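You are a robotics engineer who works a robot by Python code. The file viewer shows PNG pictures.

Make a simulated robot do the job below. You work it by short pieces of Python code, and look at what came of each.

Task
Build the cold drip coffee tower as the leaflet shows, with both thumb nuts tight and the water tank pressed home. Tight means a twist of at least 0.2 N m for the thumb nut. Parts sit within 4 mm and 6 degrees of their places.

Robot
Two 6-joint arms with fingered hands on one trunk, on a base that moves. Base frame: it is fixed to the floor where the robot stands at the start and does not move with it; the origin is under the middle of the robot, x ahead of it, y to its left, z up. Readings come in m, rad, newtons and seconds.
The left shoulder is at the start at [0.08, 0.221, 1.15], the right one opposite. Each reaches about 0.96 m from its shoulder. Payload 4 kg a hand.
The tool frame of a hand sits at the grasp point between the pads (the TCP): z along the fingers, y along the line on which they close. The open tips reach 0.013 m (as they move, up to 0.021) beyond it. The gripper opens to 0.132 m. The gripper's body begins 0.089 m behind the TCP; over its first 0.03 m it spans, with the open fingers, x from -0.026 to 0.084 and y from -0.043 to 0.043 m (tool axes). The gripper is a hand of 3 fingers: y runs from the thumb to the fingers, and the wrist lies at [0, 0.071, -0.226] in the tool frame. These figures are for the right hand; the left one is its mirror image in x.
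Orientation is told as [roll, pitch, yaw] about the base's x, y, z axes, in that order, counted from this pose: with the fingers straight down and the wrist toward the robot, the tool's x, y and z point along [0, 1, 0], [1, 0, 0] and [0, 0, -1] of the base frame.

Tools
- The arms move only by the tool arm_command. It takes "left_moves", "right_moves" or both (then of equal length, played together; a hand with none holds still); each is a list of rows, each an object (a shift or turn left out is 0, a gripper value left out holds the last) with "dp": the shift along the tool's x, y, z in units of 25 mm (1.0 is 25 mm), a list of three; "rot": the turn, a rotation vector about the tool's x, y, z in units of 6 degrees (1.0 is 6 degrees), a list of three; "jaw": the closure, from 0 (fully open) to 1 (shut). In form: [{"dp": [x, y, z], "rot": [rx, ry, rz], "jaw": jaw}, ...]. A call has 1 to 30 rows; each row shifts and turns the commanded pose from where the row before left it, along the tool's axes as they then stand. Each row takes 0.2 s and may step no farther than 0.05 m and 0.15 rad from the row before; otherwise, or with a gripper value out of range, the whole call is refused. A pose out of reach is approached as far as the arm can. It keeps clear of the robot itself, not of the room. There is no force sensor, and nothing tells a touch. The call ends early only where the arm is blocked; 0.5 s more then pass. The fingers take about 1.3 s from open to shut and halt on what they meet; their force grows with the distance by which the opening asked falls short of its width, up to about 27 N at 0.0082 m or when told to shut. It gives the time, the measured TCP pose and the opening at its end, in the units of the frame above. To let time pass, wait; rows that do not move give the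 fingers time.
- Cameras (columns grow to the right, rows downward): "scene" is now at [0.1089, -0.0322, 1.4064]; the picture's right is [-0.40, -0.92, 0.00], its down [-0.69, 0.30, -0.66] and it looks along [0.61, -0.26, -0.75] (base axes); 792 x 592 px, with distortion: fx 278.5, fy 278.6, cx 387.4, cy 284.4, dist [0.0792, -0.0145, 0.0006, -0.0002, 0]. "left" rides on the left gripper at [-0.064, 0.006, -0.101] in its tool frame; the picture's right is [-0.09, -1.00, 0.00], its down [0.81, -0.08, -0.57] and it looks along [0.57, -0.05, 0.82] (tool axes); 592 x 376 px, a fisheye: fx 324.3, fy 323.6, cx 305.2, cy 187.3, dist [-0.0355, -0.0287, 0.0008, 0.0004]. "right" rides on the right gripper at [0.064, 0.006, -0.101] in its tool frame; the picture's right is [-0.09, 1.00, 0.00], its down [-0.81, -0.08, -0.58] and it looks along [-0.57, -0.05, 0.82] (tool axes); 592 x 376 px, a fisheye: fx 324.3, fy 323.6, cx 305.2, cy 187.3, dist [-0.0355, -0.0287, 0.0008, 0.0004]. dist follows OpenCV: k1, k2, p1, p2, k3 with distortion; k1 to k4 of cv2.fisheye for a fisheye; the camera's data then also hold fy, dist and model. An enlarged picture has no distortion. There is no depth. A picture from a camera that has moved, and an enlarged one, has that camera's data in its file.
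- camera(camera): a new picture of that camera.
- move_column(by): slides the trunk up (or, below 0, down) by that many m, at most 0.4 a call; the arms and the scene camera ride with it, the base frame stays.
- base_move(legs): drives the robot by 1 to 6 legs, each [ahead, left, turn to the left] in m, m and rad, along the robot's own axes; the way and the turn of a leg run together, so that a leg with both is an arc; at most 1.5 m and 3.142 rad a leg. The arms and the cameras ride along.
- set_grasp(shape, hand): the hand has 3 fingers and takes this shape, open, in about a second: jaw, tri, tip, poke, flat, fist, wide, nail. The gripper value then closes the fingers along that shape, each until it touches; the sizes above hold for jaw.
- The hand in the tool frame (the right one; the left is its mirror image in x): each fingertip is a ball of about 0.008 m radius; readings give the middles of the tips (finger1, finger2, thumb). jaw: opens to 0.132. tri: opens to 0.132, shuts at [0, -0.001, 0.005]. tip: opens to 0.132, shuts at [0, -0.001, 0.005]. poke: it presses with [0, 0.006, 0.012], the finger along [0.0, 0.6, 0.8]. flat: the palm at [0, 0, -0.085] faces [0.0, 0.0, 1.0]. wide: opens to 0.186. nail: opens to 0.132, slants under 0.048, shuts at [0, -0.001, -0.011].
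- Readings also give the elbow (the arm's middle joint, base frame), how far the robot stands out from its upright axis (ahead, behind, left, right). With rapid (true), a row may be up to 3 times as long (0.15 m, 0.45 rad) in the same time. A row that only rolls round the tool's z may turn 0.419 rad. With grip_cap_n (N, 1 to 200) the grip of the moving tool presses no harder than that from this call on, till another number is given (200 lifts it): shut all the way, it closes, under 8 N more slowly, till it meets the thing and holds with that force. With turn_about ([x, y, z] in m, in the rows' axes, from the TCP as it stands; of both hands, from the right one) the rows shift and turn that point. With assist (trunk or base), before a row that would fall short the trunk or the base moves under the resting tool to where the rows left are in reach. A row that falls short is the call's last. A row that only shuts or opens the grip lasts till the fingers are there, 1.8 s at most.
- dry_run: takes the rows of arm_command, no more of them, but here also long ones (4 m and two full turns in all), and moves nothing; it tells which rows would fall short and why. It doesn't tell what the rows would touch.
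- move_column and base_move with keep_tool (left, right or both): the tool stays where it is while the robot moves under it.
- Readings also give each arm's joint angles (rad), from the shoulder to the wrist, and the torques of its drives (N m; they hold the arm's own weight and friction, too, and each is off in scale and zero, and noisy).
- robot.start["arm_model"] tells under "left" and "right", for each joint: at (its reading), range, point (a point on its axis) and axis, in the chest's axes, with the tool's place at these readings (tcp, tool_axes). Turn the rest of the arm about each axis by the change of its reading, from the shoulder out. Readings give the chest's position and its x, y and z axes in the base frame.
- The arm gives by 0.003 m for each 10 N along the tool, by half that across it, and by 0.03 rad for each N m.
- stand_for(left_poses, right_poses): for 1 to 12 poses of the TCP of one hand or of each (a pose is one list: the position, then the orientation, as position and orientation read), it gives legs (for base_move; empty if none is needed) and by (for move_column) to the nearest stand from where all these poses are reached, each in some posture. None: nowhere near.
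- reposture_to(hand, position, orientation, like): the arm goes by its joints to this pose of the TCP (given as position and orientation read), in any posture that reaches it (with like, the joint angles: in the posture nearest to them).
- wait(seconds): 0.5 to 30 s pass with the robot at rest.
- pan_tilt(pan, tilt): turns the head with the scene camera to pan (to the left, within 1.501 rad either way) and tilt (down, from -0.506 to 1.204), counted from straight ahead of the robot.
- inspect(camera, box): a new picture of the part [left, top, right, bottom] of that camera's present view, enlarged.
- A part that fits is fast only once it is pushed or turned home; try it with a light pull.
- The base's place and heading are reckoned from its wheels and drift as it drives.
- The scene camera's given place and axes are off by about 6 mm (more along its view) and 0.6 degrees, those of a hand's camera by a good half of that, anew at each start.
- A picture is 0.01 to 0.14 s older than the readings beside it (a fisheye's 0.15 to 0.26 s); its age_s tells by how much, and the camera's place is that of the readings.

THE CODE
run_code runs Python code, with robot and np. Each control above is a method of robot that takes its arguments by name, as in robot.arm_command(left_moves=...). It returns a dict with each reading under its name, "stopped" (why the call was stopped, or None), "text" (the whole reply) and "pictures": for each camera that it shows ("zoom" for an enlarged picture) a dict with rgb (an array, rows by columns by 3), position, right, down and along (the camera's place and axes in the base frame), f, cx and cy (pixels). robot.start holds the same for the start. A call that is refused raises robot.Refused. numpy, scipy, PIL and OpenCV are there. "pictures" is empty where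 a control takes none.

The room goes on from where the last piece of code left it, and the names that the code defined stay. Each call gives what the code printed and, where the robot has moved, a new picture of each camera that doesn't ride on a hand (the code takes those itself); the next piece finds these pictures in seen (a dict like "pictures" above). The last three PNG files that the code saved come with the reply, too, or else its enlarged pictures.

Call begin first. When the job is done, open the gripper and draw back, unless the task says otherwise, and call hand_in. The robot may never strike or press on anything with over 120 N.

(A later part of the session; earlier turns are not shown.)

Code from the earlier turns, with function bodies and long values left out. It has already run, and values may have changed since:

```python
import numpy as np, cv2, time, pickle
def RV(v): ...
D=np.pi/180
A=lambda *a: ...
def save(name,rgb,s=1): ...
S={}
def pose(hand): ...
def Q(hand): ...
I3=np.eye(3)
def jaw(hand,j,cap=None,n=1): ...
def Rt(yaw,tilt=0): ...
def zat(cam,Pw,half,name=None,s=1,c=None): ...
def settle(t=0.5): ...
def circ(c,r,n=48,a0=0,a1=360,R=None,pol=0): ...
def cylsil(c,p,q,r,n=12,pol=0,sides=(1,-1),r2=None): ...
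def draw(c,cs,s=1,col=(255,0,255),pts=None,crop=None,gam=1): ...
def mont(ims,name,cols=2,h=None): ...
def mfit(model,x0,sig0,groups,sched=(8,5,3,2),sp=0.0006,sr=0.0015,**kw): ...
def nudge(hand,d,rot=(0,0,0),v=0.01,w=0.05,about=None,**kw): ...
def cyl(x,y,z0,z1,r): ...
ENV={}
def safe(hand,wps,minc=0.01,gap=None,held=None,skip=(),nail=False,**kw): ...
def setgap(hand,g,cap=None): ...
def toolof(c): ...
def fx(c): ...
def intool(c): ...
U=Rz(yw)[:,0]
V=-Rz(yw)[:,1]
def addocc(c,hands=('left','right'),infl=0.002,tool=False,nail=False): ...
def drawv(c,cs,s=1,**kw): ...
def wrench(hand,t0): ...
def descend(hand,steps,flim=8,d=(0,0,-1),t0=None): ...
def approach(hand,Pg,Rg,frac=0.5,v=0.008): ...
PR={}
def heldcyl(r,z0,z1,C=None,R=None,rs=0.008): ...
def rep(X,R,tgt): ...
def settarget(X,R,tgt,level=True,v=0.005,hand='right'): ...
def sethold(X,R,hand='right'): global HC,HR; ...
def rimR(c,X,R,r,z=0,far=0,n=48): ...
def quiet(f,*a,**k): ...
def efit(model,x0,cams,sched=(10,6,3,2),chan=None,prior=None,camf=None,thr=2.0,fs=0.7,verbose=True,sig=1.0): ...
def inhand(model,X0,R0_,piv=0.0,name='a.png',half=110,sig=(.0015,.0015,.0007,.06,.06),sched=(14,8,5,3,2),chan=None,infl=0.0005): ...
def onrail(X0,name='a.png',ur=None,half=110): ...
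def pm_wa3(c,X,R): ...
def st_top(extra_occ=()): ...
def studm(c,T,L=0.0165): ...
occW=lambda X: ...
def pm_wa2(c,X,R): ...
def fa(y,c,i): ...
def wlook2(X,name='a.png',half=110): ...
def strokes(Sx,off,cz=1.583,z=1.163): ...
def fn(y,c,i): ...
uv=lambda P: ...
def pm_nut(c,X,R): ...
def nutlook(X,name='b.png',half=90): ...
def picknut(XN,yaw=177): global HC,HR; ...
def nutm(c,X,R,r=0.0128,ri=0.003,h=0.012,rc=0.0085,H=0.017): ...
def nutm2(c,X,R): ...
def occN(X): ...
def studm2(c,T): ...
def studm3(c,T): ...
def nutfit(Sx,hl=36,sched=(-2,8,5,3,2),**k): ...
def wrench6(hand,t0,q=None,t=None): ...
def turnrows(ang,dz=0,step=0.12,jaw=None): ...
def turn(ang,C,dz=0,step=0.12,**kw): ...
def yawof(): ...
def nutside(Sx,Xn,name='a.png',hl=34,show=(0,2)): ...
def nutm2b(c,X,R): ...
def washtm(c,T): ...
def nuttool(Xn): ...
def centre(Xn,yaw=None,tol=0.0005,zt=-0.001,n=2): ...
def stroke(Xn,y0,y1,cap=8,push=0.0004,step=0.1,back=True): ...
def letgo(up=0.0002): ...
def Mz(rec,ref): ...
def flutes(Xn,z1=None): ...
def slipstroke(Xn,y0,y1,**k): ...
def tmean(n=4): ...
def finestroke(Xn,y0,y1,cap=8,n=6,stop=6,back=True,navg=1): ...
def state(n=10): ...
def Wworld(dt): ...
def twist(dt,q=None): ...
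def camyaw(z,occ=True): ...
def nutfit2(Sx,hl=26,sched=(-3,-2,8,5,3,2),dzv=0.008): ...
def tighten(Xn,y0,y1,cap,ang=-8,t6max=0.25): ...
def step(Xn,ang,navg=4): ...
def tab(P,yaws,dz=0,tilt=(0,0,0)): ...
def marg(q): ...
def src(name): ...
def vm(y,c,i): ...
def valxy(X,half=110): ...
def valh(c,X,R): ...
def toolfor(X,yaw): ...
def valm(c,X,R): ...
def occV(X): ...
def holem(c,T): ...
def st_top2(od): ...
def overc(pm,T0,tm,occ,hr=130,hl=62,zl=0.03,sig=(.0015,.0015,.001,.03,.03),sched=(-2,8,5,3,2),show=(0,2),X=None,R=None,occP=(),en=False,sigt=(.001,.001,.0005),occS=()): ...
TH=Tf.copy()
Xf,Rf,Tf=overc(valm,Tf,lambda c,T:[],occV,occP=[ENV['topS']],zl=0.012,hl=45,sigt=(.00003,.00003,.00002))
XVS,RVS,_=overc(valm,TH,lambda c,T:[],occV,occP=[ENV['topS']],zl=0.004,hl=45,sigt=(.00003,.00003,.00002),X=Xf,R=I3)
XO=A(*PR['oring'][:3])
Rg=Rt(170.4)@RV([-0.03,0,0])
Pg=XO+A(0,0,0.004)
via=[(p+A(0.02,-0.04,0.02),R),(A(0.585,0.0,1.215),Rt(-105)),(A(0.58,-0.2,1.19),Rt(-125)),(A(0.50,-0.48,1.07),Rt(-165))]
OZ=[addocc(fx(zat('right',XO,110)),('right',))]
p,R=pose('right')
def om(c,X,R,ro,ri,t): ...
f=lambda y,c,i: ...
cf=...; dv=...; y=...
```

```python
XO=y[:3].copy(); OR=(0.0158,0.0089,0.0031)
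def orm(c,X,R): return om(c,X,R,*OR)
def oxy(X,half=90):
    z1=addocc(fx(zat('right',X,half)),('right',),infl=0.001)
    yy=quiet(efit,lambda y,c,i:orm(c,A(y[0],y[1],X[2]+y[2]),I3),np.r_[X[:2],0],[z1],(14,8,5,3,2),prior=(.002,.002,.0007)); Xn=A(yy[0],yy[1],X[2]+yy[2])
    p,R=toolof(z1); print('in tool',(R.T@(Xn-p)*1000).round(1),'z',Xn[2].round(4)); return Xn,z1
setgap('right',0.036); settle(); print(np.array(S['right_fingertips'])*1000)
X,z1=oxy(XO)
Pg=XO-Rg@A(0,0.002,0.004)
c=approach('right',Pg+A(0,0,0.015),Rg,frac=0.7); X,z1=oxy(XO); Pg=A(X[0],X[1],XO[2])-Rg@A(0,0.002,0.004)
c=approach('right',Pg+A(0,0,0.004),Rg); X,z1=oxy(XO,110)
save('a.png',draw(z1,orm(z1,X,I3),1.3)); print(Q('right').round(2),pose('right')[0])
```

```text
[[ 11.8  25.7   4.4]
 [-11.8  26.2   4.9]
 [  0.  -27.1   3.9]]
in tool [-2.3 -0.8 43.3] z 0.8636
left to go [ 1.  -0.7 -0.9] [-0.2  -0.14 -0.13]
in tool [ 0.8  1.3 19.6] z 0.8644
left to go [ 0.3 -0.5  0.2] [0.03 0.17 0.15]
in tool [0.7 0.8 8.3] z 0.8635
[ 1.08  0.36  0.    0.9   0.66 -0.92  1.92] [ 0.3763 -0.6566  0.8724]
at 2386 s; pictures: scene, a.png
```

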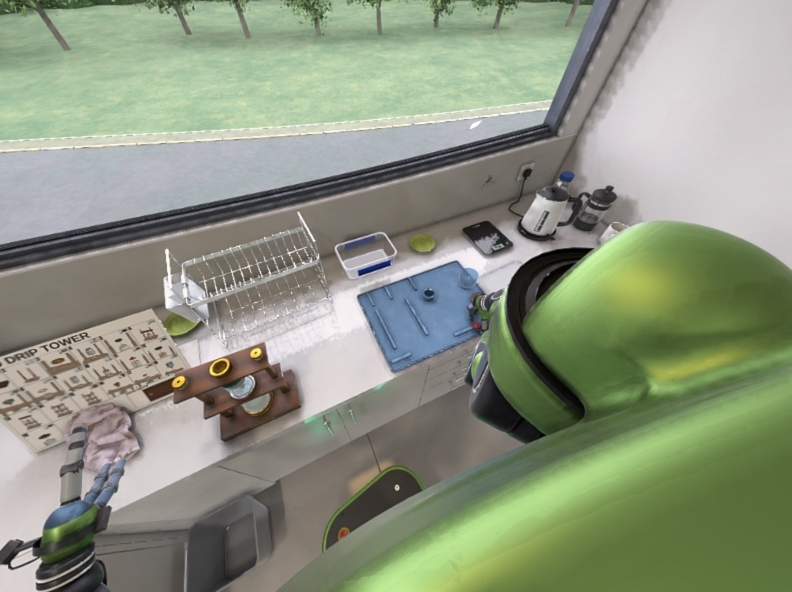

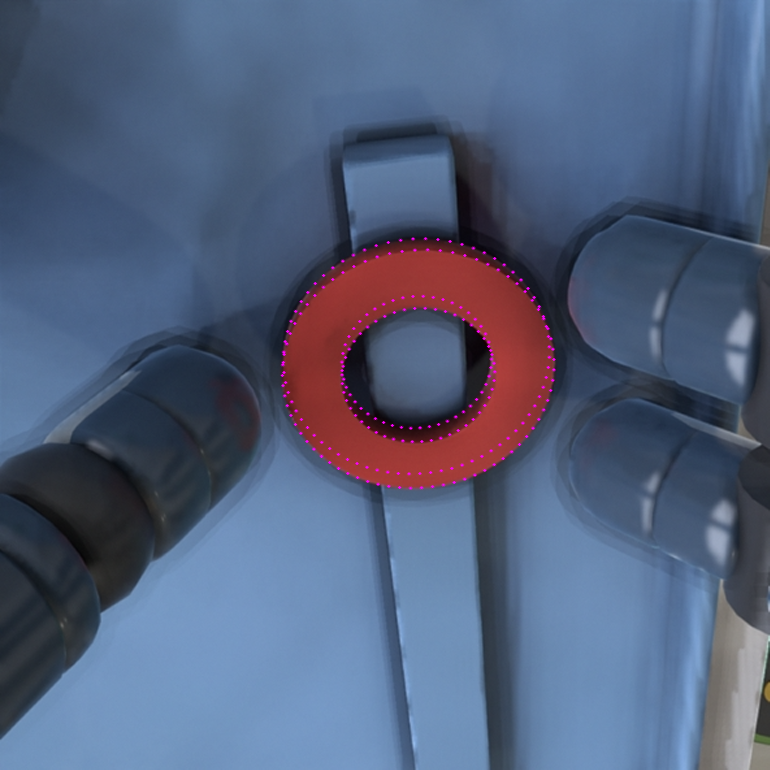

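```python
p,R=pose('right'); nudge('right',R@A(0.0007,-0.0009,0),v=0.002); settle()
tot,F=descend('right',[0.001]*6,flim=1.5)
X,z1=oxy(XO,110); print(np.array(S['right_fingertips'])*1000,pose('right')[0])
save('a.png',draw(z1,orm(z1,X,I3),1.3))
```

```text
cmd 1.0 moved [-0.9 -0.8 -1.1] F [ 0.3 -0.2  0.4] gap 0.0367
cmd 2.0 moved [-0.3 -0.2 -2.5] F [0.3 0.2 0.8] gap 0.0367
cmd 3.0 moved [-0.5  0.4 -1.9] F [-0.3  0.6  5.8] gap 0.0363
in tool [-1.   1.6  4.8] z 0.8651
[[ 11.8  25.7   4.4]
 [-11.8  26.2   4.9]
 [  0.  -27.1   3.9]] [ 0.377  -0.6577  0.8702]
at 2391 s; pictures: scene, a.png
```

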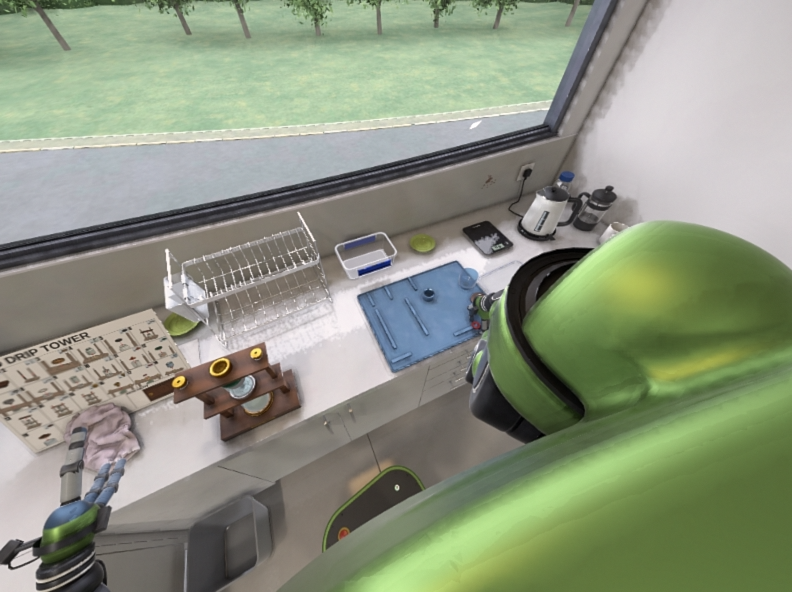

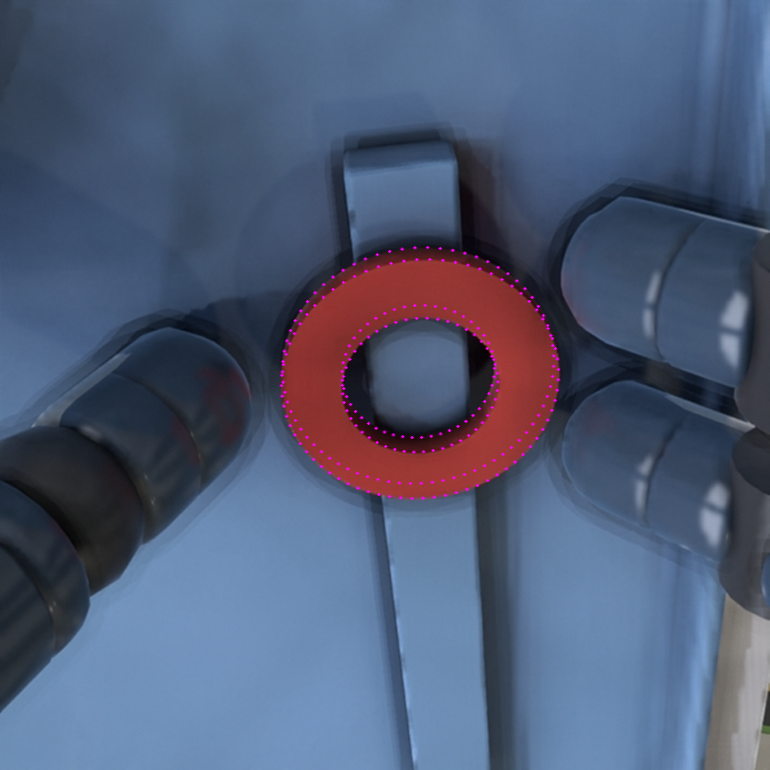

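```python
tq=np.array(S['right_joint torques'])
p,R=pose('right'); nudge('right',R@A(-0.0007,0,0)+A(0,0,0.0007),v=0.002); settle(); print(wrench('right',tq))
jaw('right',1.0,2.5); settle(); print(S['right_finger_gap'],np.array(S['right_fingertips'])*1000,wrench('right',tq))
p,R=pose('right'); HC,HR=inhand(orm,A(0,0.0018,0.005),R.T,sched=(14,8,5,3,2),half=100,name='b.png')
nudge('right',[0,0,0.004],v=0.002); settle(); print(S['right_finger_gap'])
HC,HR=inhand(orm,HC,HR,sched=(8,5,3,2),half=100)
```

```text
[-0.4223 -0.4027 -1.2664]
0.0272 [[ 11.9  19.2   4.8]
 [-11.6  19.4   5.3]
 [ -0.2 -23.8   4.5]] [ 1.6886 -0.1552 -2.4835]
fit: inliers ['27/50 0.81']
in tool [-0.0345  0.913   5.1554] pivot [-0.0345  0.913   5.1554] lean deg [ 0.65 -0.33]
0.0272
fit: inliers ['29/46 0.66']
in tool [0.1353 0.789  4.8801] pivot [0.1353 0.789  4.8801] lean deg [ 2.   -4.87]
at 2395 s; pictures: scene, b.png, a.png
```

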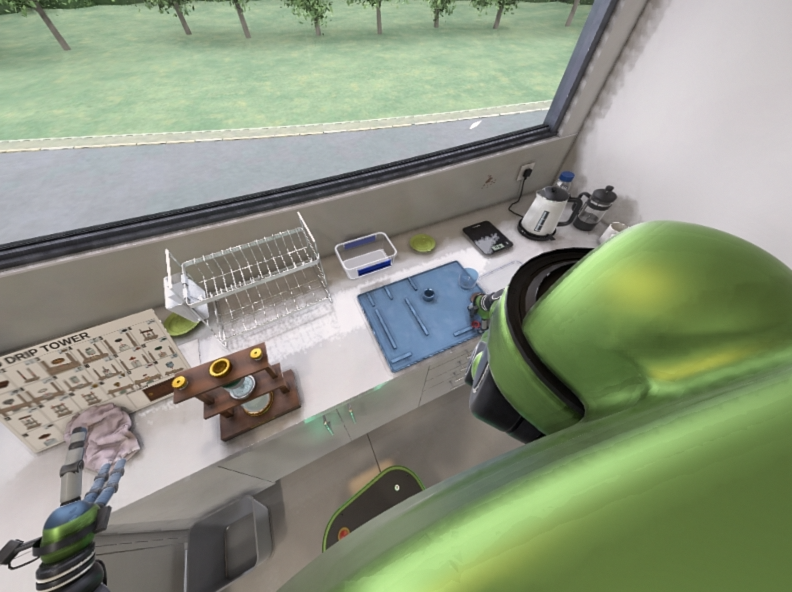

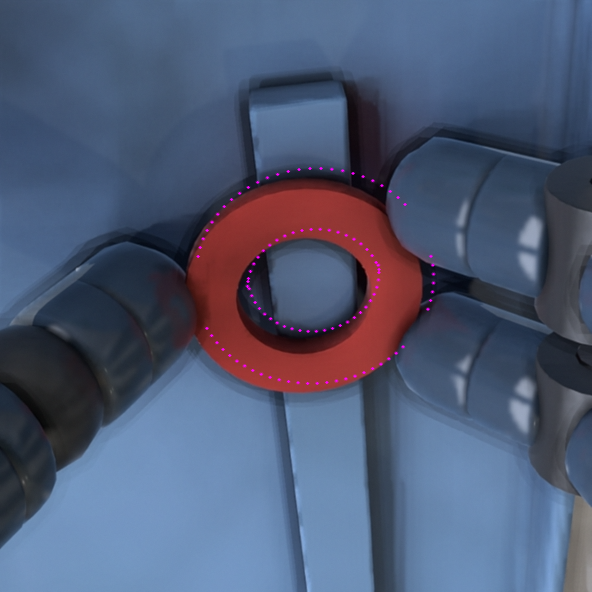

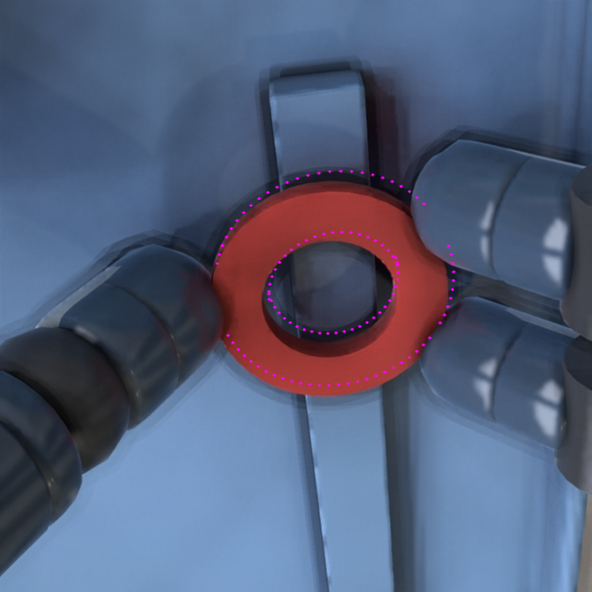

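```python
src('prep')
def ofit(half=100,X0=None,R0=None,name='a.png',sig=(.0015,.0015,.0015,.08,.08)):
    p,R=pose('right'); X0=A(0,0.0,0.005) if X0 is None else X0; R0=np.diag([1.,-1,-1]) if R0 is None else R0
    z=zat('right',p+R@X0,half); ct=addocc(intool(z),tool=True,infl=0.0)
    ct2=dict(ct); im=ct['rgb'].astype(float); red=(im[...,0]-0.5*(im[...,1]+im[...,2]))/(im.sum(2)/3+10)
    m=(np.clip((red-0.15)/0.5,0,1)*200).astype(np.uint8); ct2['rgb']=np.dstack([m]*3)
    for k in list(ct2):
        if k.startswith('_'): del ct2[k]
    ps=lambda y:(X0+y[:3],RV([y[3],y[4],0])@R0)
    mm=lambda y,c,i:orm(c,*ps(y))
    yy=efit(mm,np.zeros(5),[ct2],(25,16,10,6,4,3,2),prior=sig); X,Rr=ps(yy)
    print('in tool',(X*1000).round(2),'lean',(-Rr[:2,2]/D).round(1))
    if name: save(name,drawv(ct,mm(yy,ct,0),col=(0,255,0)))
    return X,Rr
HC,HR=ofit()
```

```text
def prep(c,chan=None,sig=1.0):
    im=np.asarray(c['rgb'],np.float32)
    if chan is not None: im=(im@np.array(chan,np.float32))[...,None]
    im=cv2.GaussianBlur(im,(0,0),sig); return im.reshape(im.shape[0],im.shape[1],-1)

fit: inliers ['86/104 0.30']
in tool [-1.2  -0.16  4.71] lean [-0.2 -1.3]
at 2395 s; pictures: a.png
```

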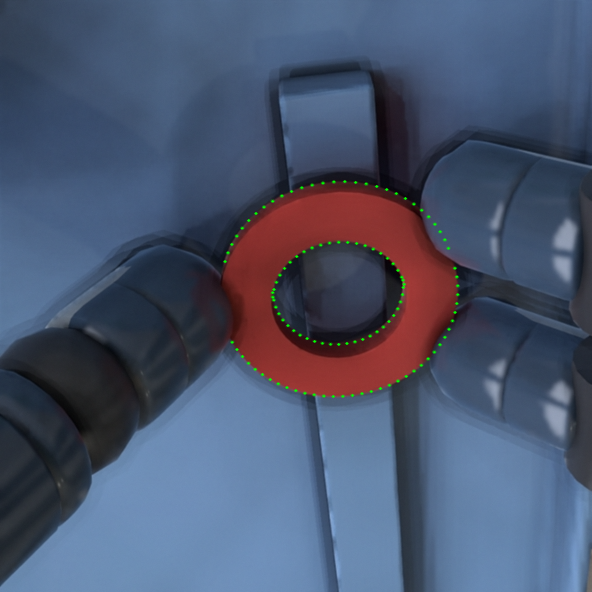

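```python
for k in range(2):
    robot.wait(seconds=12); settle(); print(S['right_finger_gap'],np.array(S['right_fingertips'])[:,1]*1000)
    HC2,HR2=ofit(X0=A(0,0,0.005))
```

```text
0.0272 [ 19.2  20.  -23.8]
fit: inliers ['82/105 0.33']
in tool [-1.19 -0.17  4.72] lean [-0.2 -1.3]
0.0272 [ 19.2  20.  -23.8]
fit: inliers ['83/104 0.29']
in tool [-1.19 -0.17  4.71] lean [-0.2 -1.2]
at 2420 s; pictures: scene, a.png
```

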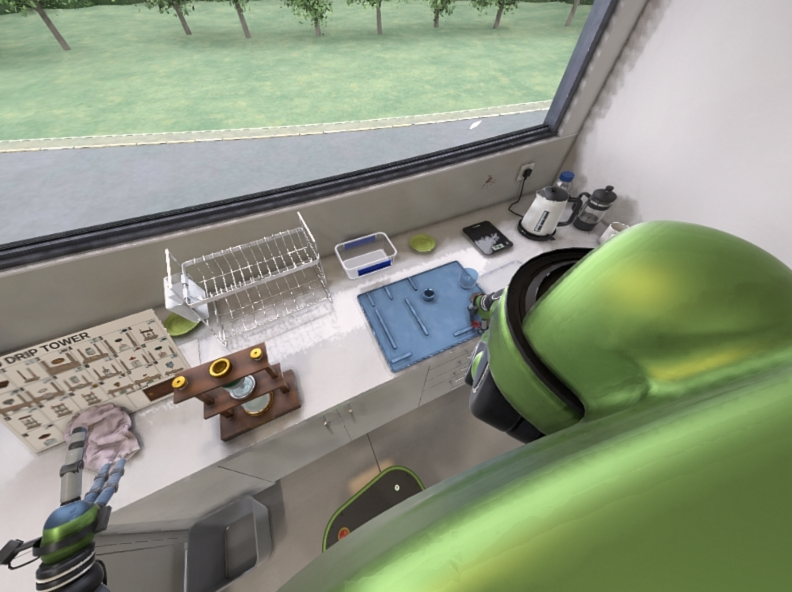

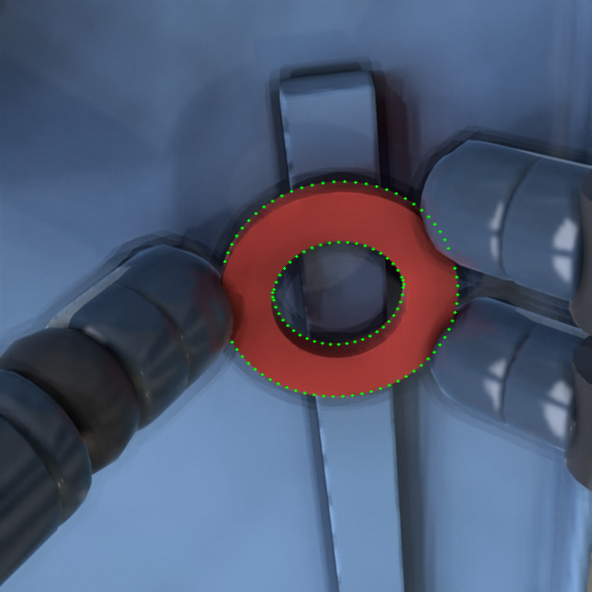

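```python
del ENV['oring']
held=heldcyl(0.016,-0.003,0)
p,R=pose('right')
wps=[(p+A(0,0,0.05),R),toolfor(A(0.50,-0.52,0.94),-175),toolfor(A(0.60,-0.3,0.96),-150)]
safe('right',wps,minc=0.0,held=held,v=0.02,w=0.08,skip=('tray','rimN')); settle(); print(Q('right').round(2),S['right_finger_gap'])
HC2,HR2=ofit(X0=A(0,0,0.005),name='b.png')
assert np.linalg.norm(HC2-HC)<0.001
wps=[toolfor(A(0.60,-0.14,1.08),-125),toolfor(A(0.60,-0.06,1.185),-110),toolfor(XVS+A(0,0,0.032),-100),toolfor(XVS+A(0,0,0.022),-100)]
safe('right',wps,minc=0.006,held=held,v=0.02,w=0.08); settle(); print(Q('right').round(2),S['right_finger_gap'])
HC2,HR2=ofit(X0=A(0,0,0.005),name='c.png')
zl=fx(zat('left',XVS+A(0,0,0.008),45)); save('a.png',np.rot90(zl['rgb']),1.4)
```

```text
path err 0.0000 margin 0.74 jump 0.08 minq1 0.20 q [ 0.24  0.25  0.    1.33  0.5  -1.11  2.27] | vstand 15.5(thm0), counter 23.7(held), tlid 68.9(thm0), rail1 81.7(held)
[ 0.24  0.25  0.    1.34  0.5  -1.12  2.27] 0.0271
fit: inliers ['79/105 0.37']
in tool [-1.35 -0.17  4.99] lean [ 0.1 -1.4]
path err 0.0000 margin 0.28 jump 0.04 minq1 0.24 q [-0.56  0.57  0.    1.48  0.48 -1.56  2.43] | valveS 12.5(held), nutR 19.1(held), PR3 25.1(f2d0), topS 30.2(held)
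[-0.56  0.57  0.    1.49  0.48 -1.56  2.43] 0.0272
fit: inliers ['40/41 0.21']
in tool [-0.75 -0.16  3.95] lean [-0.  -0.7]
at 2435 s; pictures: scene, b.png, c.png, a.png
```

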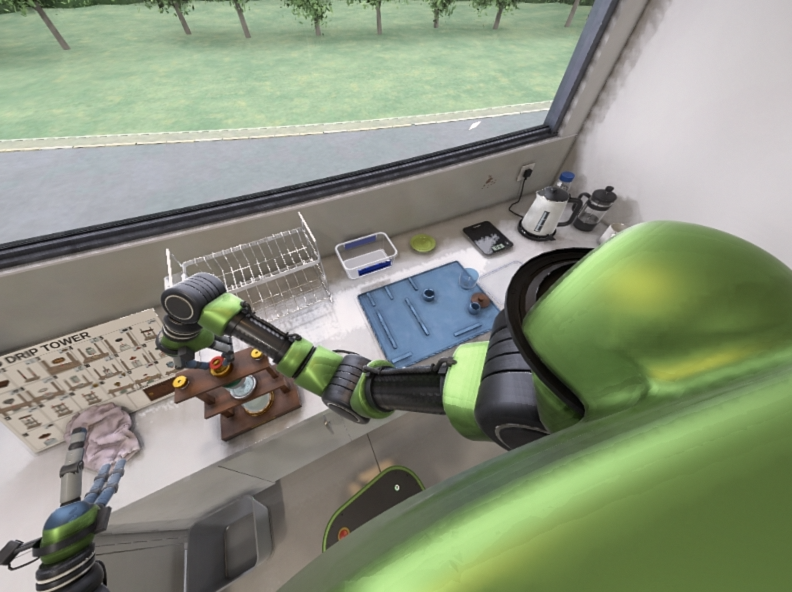

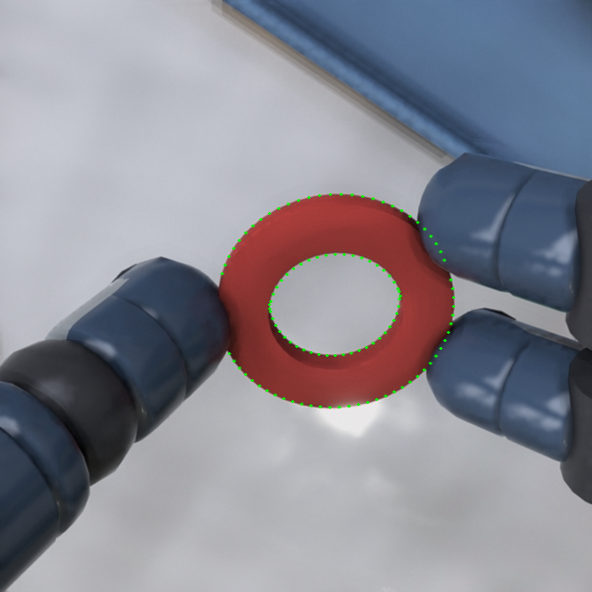

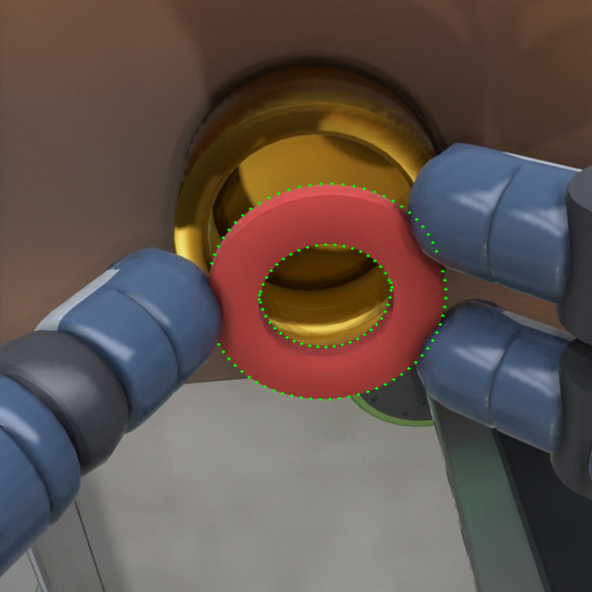

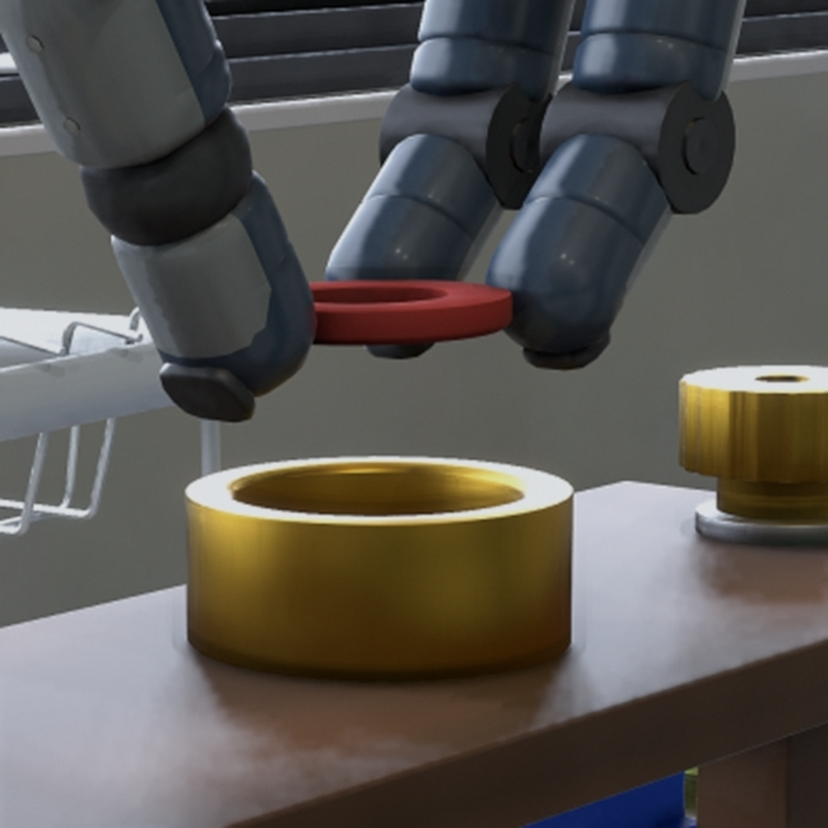

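```python
HC=A(-0.0008,-0.00016,0.004); HR=HR2
def orm2(c,X,R):
    if c['cam']=='right': return orm(c,X,R)
    return [rimR(c,X,R,OR[0],0,1,72),rimR(c,X,R,OR[0],-OR[2],-1,72),rimR(c,X,R,OR[0],0,-1,48),rimR(c,X,R,OR[1],0,0,36)]
def cupm(c,T):
    if c['cam']=='right': return [rimR(c,T,I3,0.0219,0,1,72),rimR(c,T,I3,0.0178,0,-1,60),rimR(c,T,I3,0.0219,-0.0175,-1,48),rimR(c,T,I3,0.0165,-0.0128,1,48)]
    return cylsil(c,T-A(0,0,0.0165),T-A(0,0,0.001),0.0219,10)+[rimR(c,T,I3,0.0219,-0.0175,-1,48),rimR(c,T,I3,0.0219,0,0,72)]
def occO(X): return [cyl(X[0],X[1],X[2]-0.0035,X[2]+0.0003,0.0163)]
Xf,Rf,Tf=overc(orm2,XVS,cupm,occO,hr=110,hl=42,zl=0.004,occS=[ENV['valveS']],sig=(.001,.001,.001,.03,.03))
```

```text
fit: inliers ['133/173 0.56', '154/197 0.46', '159/213 0.50', '351/390 0.51']
cams [[0.7, -0.9, 0.6], [-1.4, -1.4, -0.4]] target u,v -1.45 -0.10 z 1.1573
off u,v,z mm [-0.68  2.31 22.32] lean toward u,v deg [-0.09 -0.38]
at 2435 s; pictures: a.png
```

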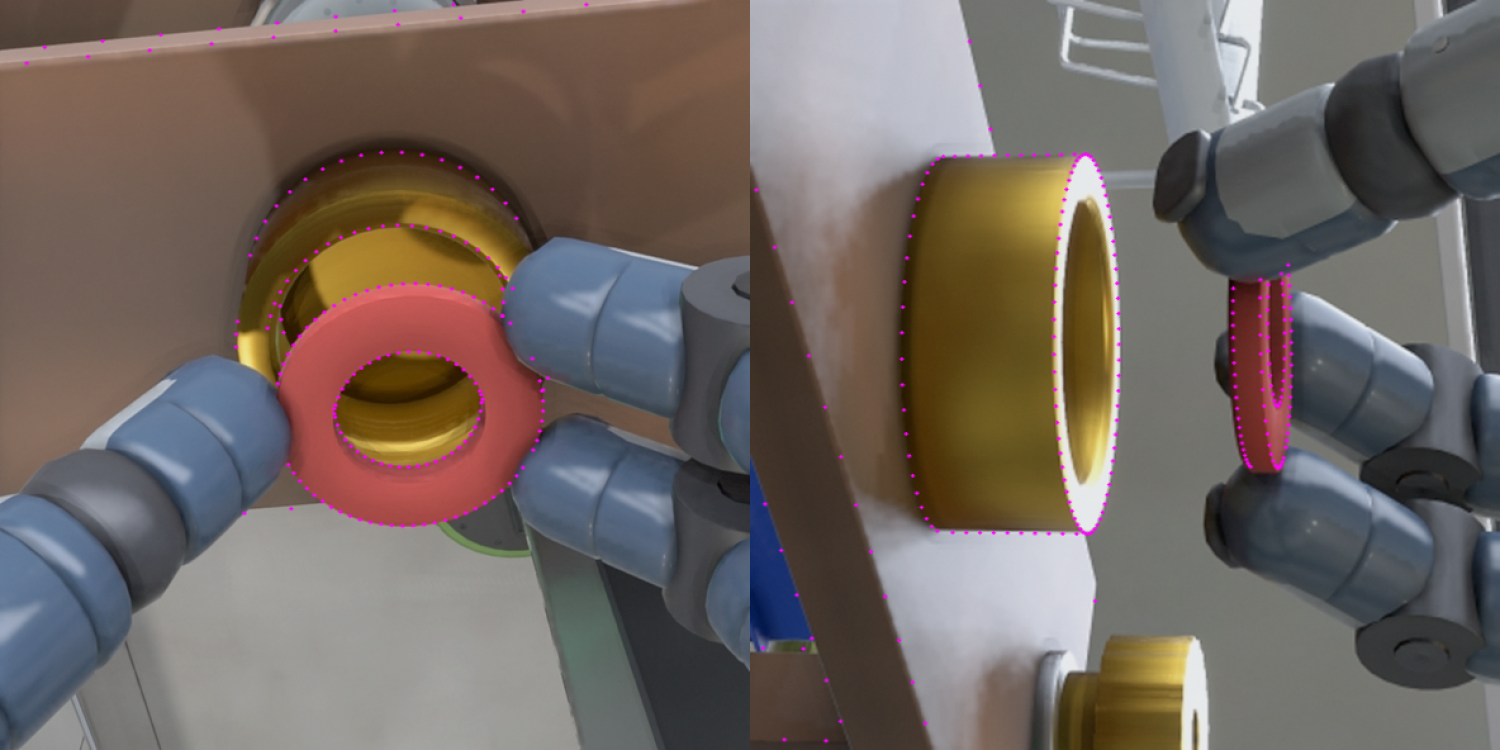

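```python
OR=(0.0158,0.0089,0.0039)
def occO(X): return [cyl(X[0],X[1],X[2]-0.0042,X[2]+0.0003,0.0163)]
Xf,Rf,Tf=quiet(overc,orm2,Tf,cupm,occO,hr=110,hl=42,zl=0.004,occS=[ENV['valveS']],sig=(.001,.001,.001,.03,.03),X=Xf,R=Rf); rep(Xf,Rf,Tf)
sethold(Xf,Rf); print(HC*1000)
settarget(Xf,Rf,Tf+A(0,0,0.013),v=0.003)
Xf,Rf,Tf=overc(orm2,Tf,cupm,occO,hr=110,hl=38,zl=0.002,occS=[ENV['valveS']],sig=(.001,.001,.001,.02,.02),sigt=(.0005,.0005,.0003))
```

```text
off u,v,z mm [-0.63  2.19 22.4 ] lean toward u,v deg [-0.16 -0.06]
[-0.3262  0.6328  3.9169]
fit: inliers ['97/156 0.78', '146/197 0.48', '137/202 0.64', '324/382 0.51']
cams [[0.3, -0.3, 0.5], [-1.4, -1.3, -0.3]] target u,v -1.35 -0.32 z 1.1575
off u,v,z mm [-0.64 -1.13 12.33] lean toward u,v deg [0.13 0.26]
at 2437 s; pictures: scene, a.png
```

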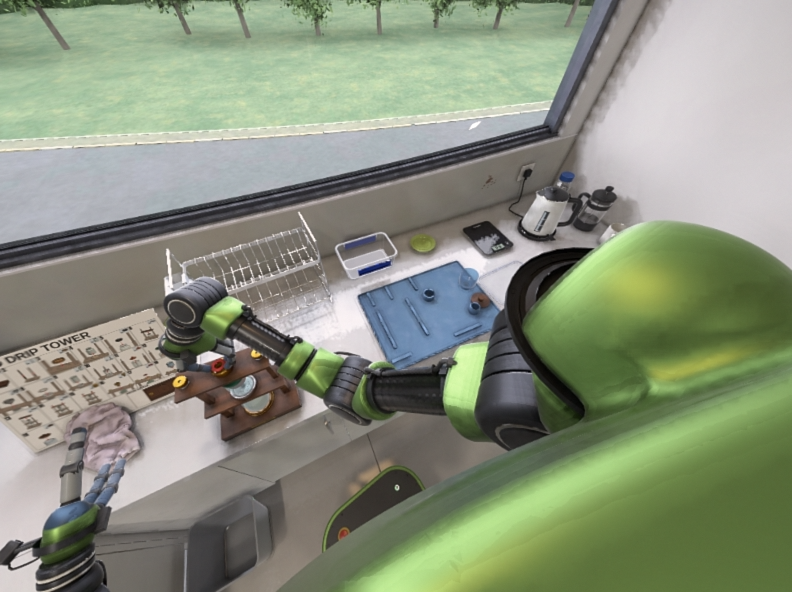

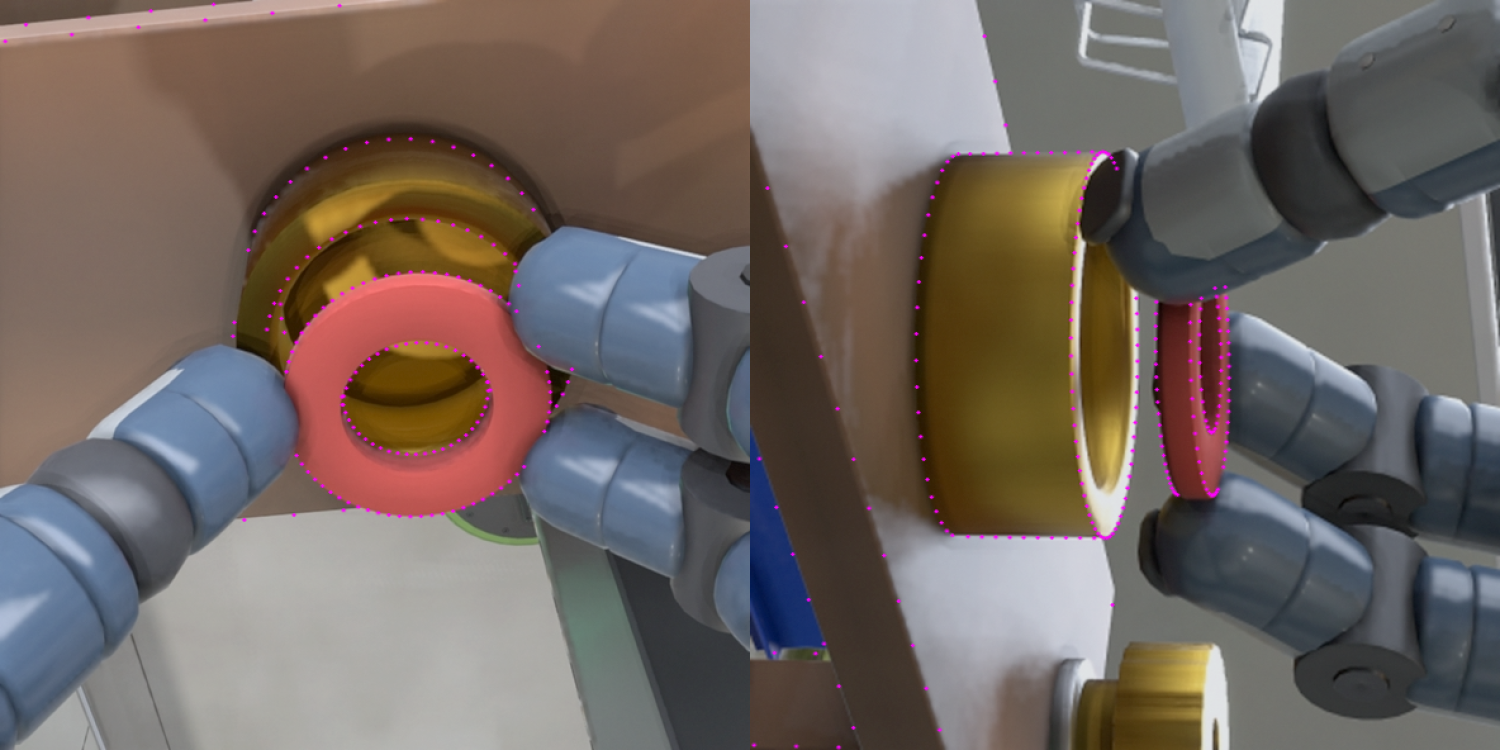

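```python
tq=np.array(S['right_joint torques'])
for k in range(4):
    sethold(Xf,Rf); e=Tf+A(0,0,0.0097)-Xf
    if np.abs(e[:2]).max()<0.00035 and abs(e[2])<0.0005: break
    nudge('right',e*0.85,v=0.002); settle(); print(wrench('right',tq).round(1),S['right_finger_gap'])
    Xf,Rf,Tf=quiet(overc,orm2,Tf,cupm,occO,hr=110,hl=38,zl=0.002,occS=[ENV['valveS']],sig=(.001,.001,.001,.02,.02),sigt=(.0004,.0004,.0002)); rep(Xf,Rf,Tf)
```

```text
[ 0.5  0.3 -0.5] 0.0272
off u,v,z mm [ 0.48  0.2  10.77] lean toward u,v deg [0.23 0.19]
[ 0.2 -0.1  0.2] 0.0266
off u,v,z mm [-0.09  0.28 10.04] lean toward u,v deg [0.18 0.78]
at 2439 s; pictures: scene, a.png
```

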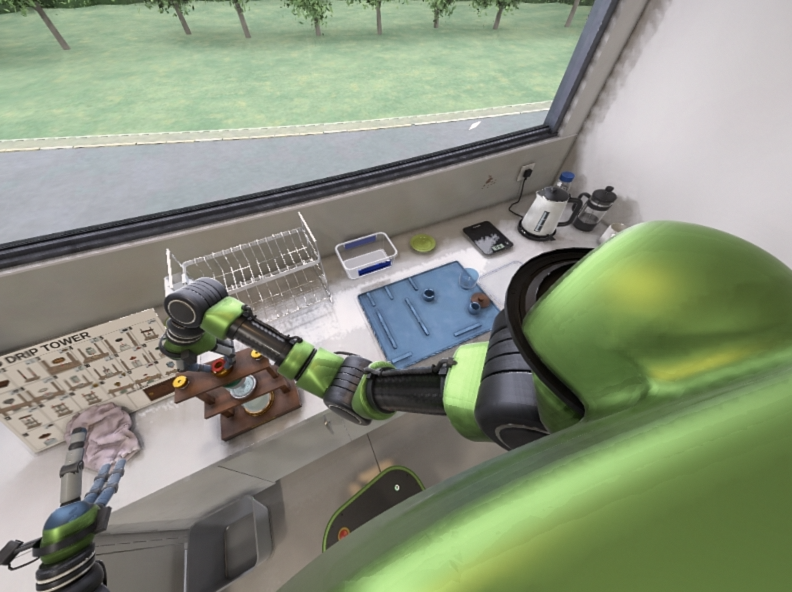

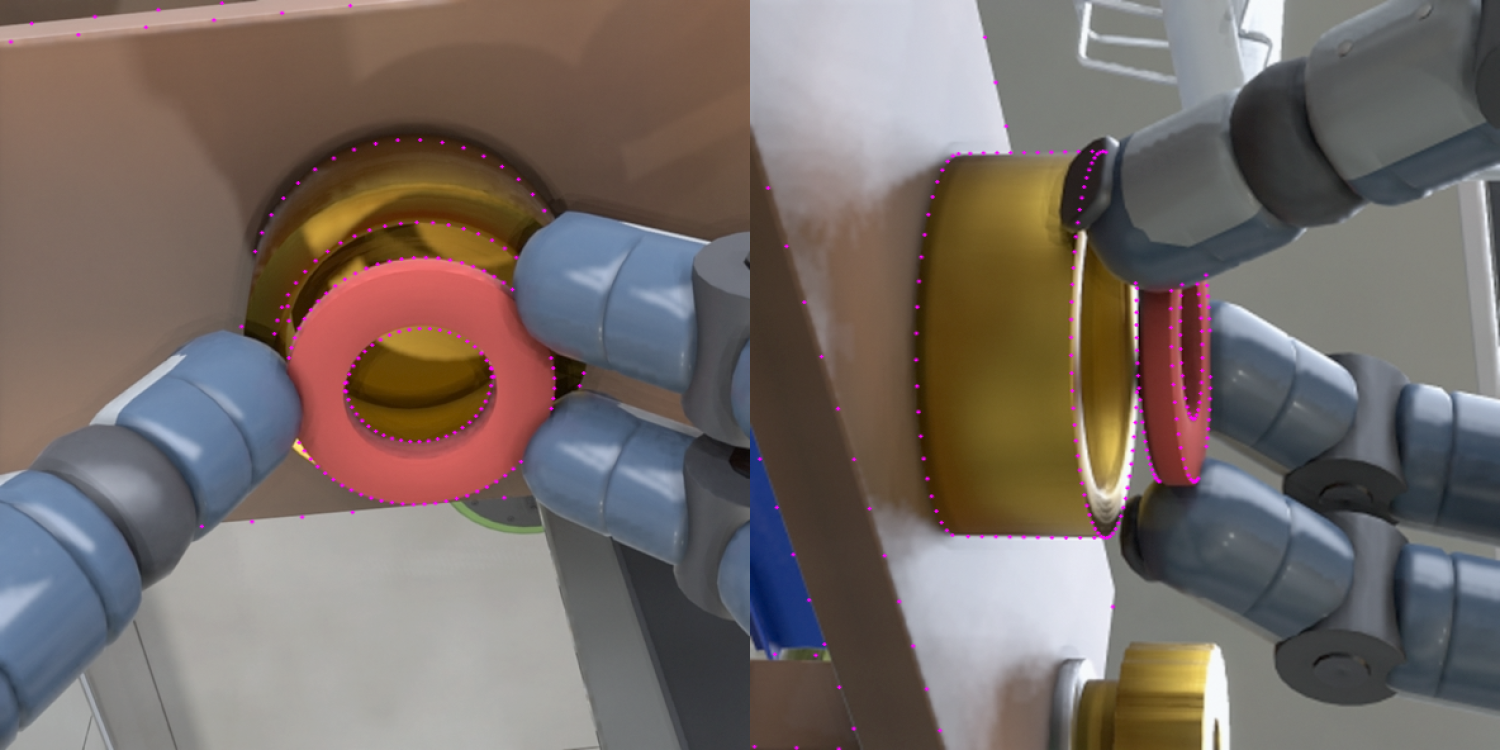

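```python
setgap('right',0.033); settle(); print(S['right_finger_gap'])
zr=fx(zat('right',Tf,110)); zl=fx(zat('left',Tf,38)); mont([zr['rgb'],np.rot90(zl['rgb'])],'a.png',2,750)
```

```text
0.0332
at 2441 s; pictures: scene, a.png
```

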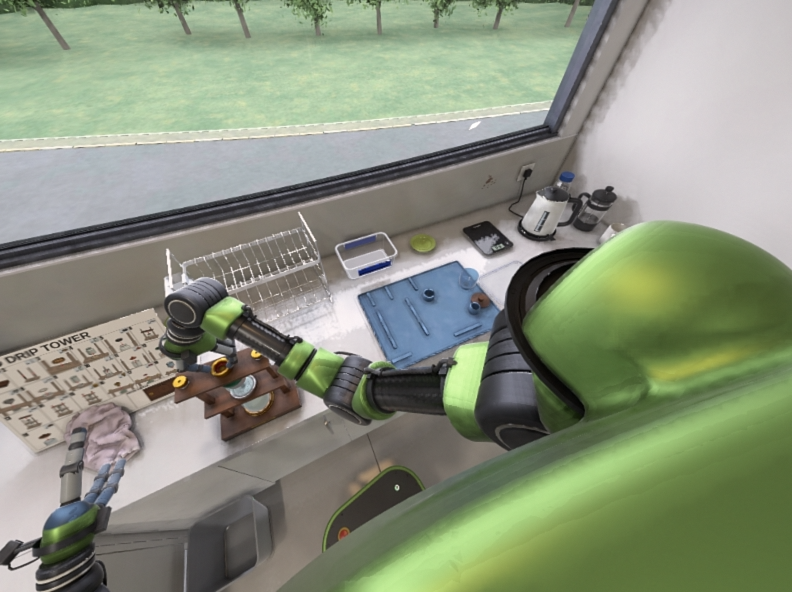

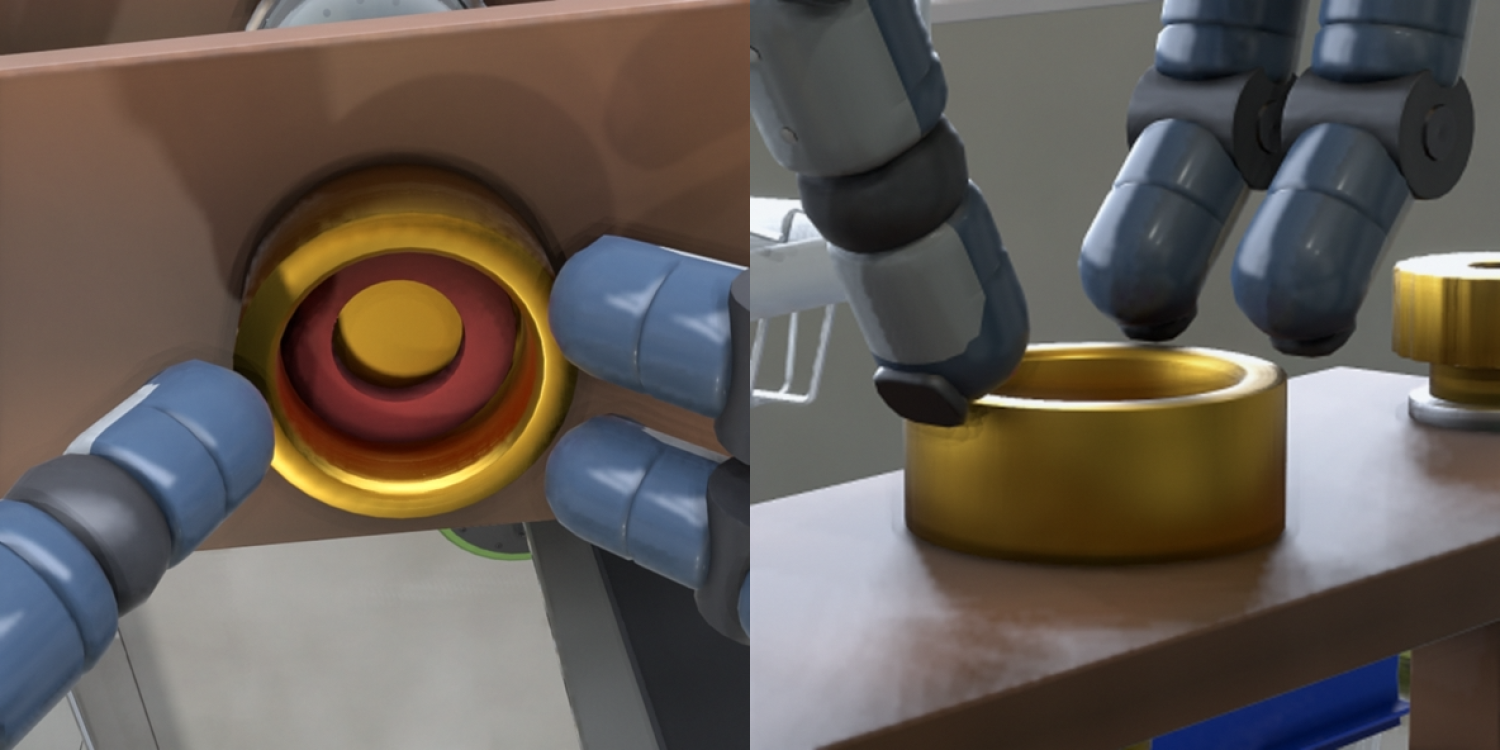

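```python
XVS=Tf.copy(); RZ=[zr]
nudge('right',[0,0,0.02],v=0.005); settle(); RZ.append(fx(zat('right',XVS,90)))
p,R=pose('right'); safe('right',[(p+V*0.05,R)],minc=0.008,v=0.02); settle(); RZ.append(fx(zat('right',XVS,100)))
def rm(y,c,i):
    T=XVS+A(y[5],y[6],0); X=T+y[:3]; R=RV([y[3],y[4],0])
    cs=[rimR(c,T,I3,0.0219,0,1,72),rimR(c,T,I3,0.0178,0,0,60)]
    cs+=[rimR(c,X,R,OR[1],0,-1,48),rimR(c,X,R,OR[1],-OR[2],1,48),rimR(c,X,R,OR[0],0,1,48)] if i<2 else [circ(X,OR[1],48,R=R),circ(X,OR[0],48,R=R)]
    return cs
RZ=[addocc(z,('right',),infl=0.001) for z in RZ]
y,cf,dv=mfit(rm,A(0,0,-0.0089,0,0,0,0),[.001,.001,.003,.08,.08,.001,.001],[[c] for c in RZ],(12,8,5,3,2),sp=0.0007,sr=0.001); print((y*1000).round(1),y[3:5]/D)
mont([drawv(c,rm(y,c,i),col=(0,255,0)) for i,c in enumerate(cf)],'a.png',3)
```

```text
path err 0.0000 margin 0.45 jump 0.08 minq1 0.62 q [-0.51  0.69  0.    1.29  0.5  -1.53  2.35] | valveS 22.9(f2d0), topS 39.2(thd0), nutL 47.3(thd), nutR 48.7(f2d)
fit: inliers ['120/153 0.48', '136/171 0.50', '114/169 0.53']
[  0.9   0.3  -8.   51.9 224.4  -0.5   0.5] [ 2.9761 12.8555]
at 2445 s; pictures: scene, a.png
```

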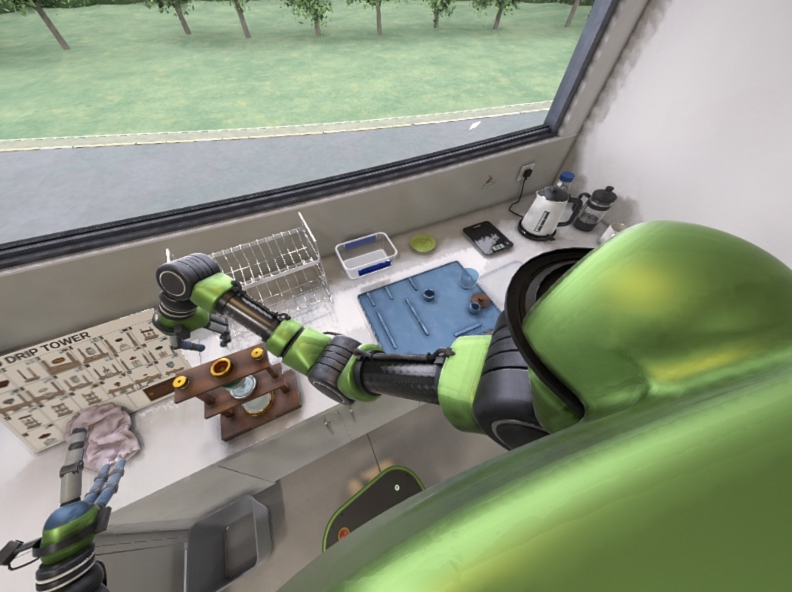

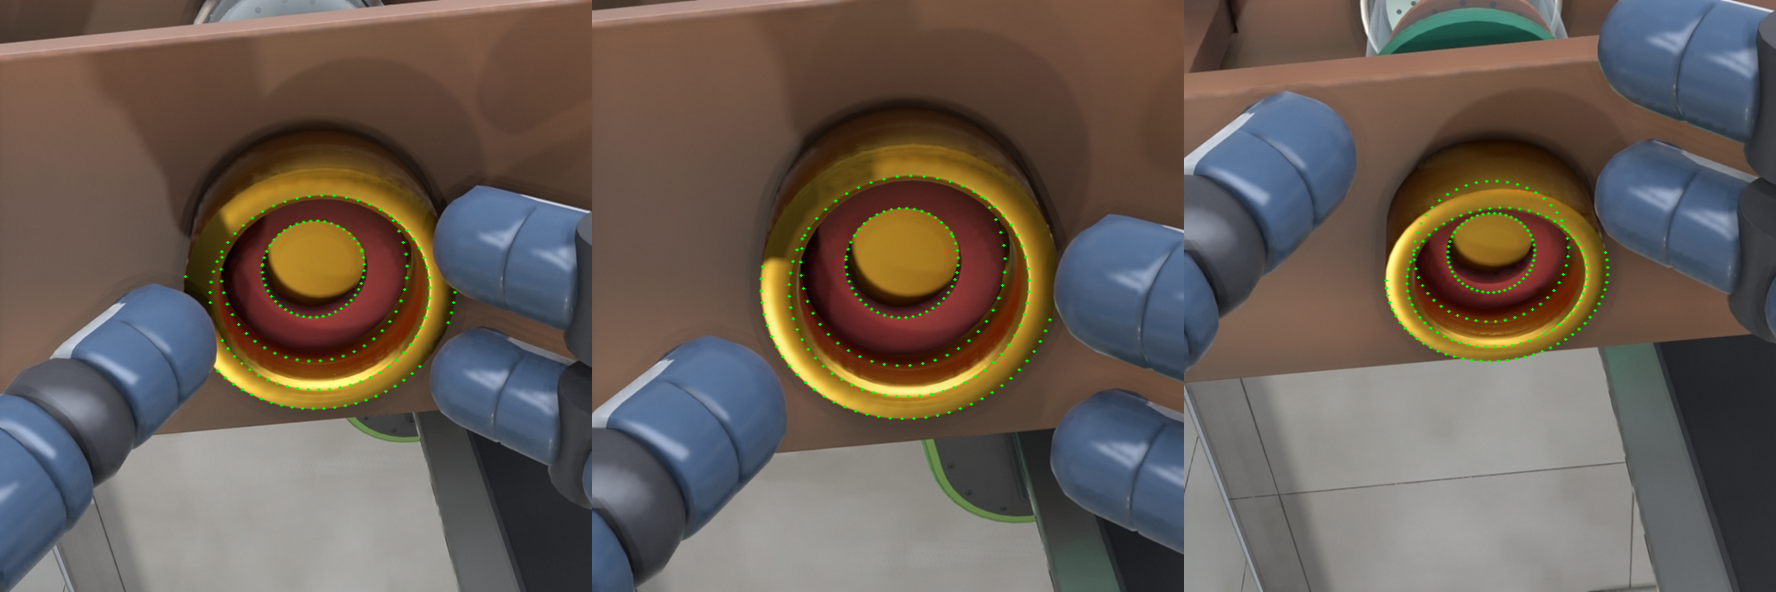

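```python
safe('right',[(p-V*0.035,R)],minc=0.008,v=0.02); settle(); RZ.append(addocc(fx(zat('right',XVS,100)),('right',),infl=0.001))
def rm0(y,c,i):
    T=XVS+A(y[0],y[1],0); return [rimR(c,T,I3,0.0219,0,1,72),rimR(c,T,I3,0.0178,0,-1,60)]
ims=[]
for z in RZ:
    yy=quiet(efit,rm0,np.zeros(2),[z],(10,6,4,2),prior=(.001,.001)); T=XVS+A(yy[0],yy[1],0); X=T-A(0,0,0.0089)
    ims.append(drawv(z,rm0(yy,z,0)+[circ(X,OR[1],36),rimR(z,X,I3,OR[0],0,1,36),rimR(z,X,I3,OR[1],-OR[2],1,36)],col=(0,255,0)))
mont(ims,'a.png',2)
```

```text
path err 0.0000 margin 0.41 jump 0.06 minq1 0.53 q [-0.61  0.53  0.    1.59  0.45 -1.6   2.49] | valveS 22.4(thd0), topS 39.2(thd0), nutL 44.5(thd), nutR 48.8(f1d)
at 2447 s; pictures: scene, a.png
```

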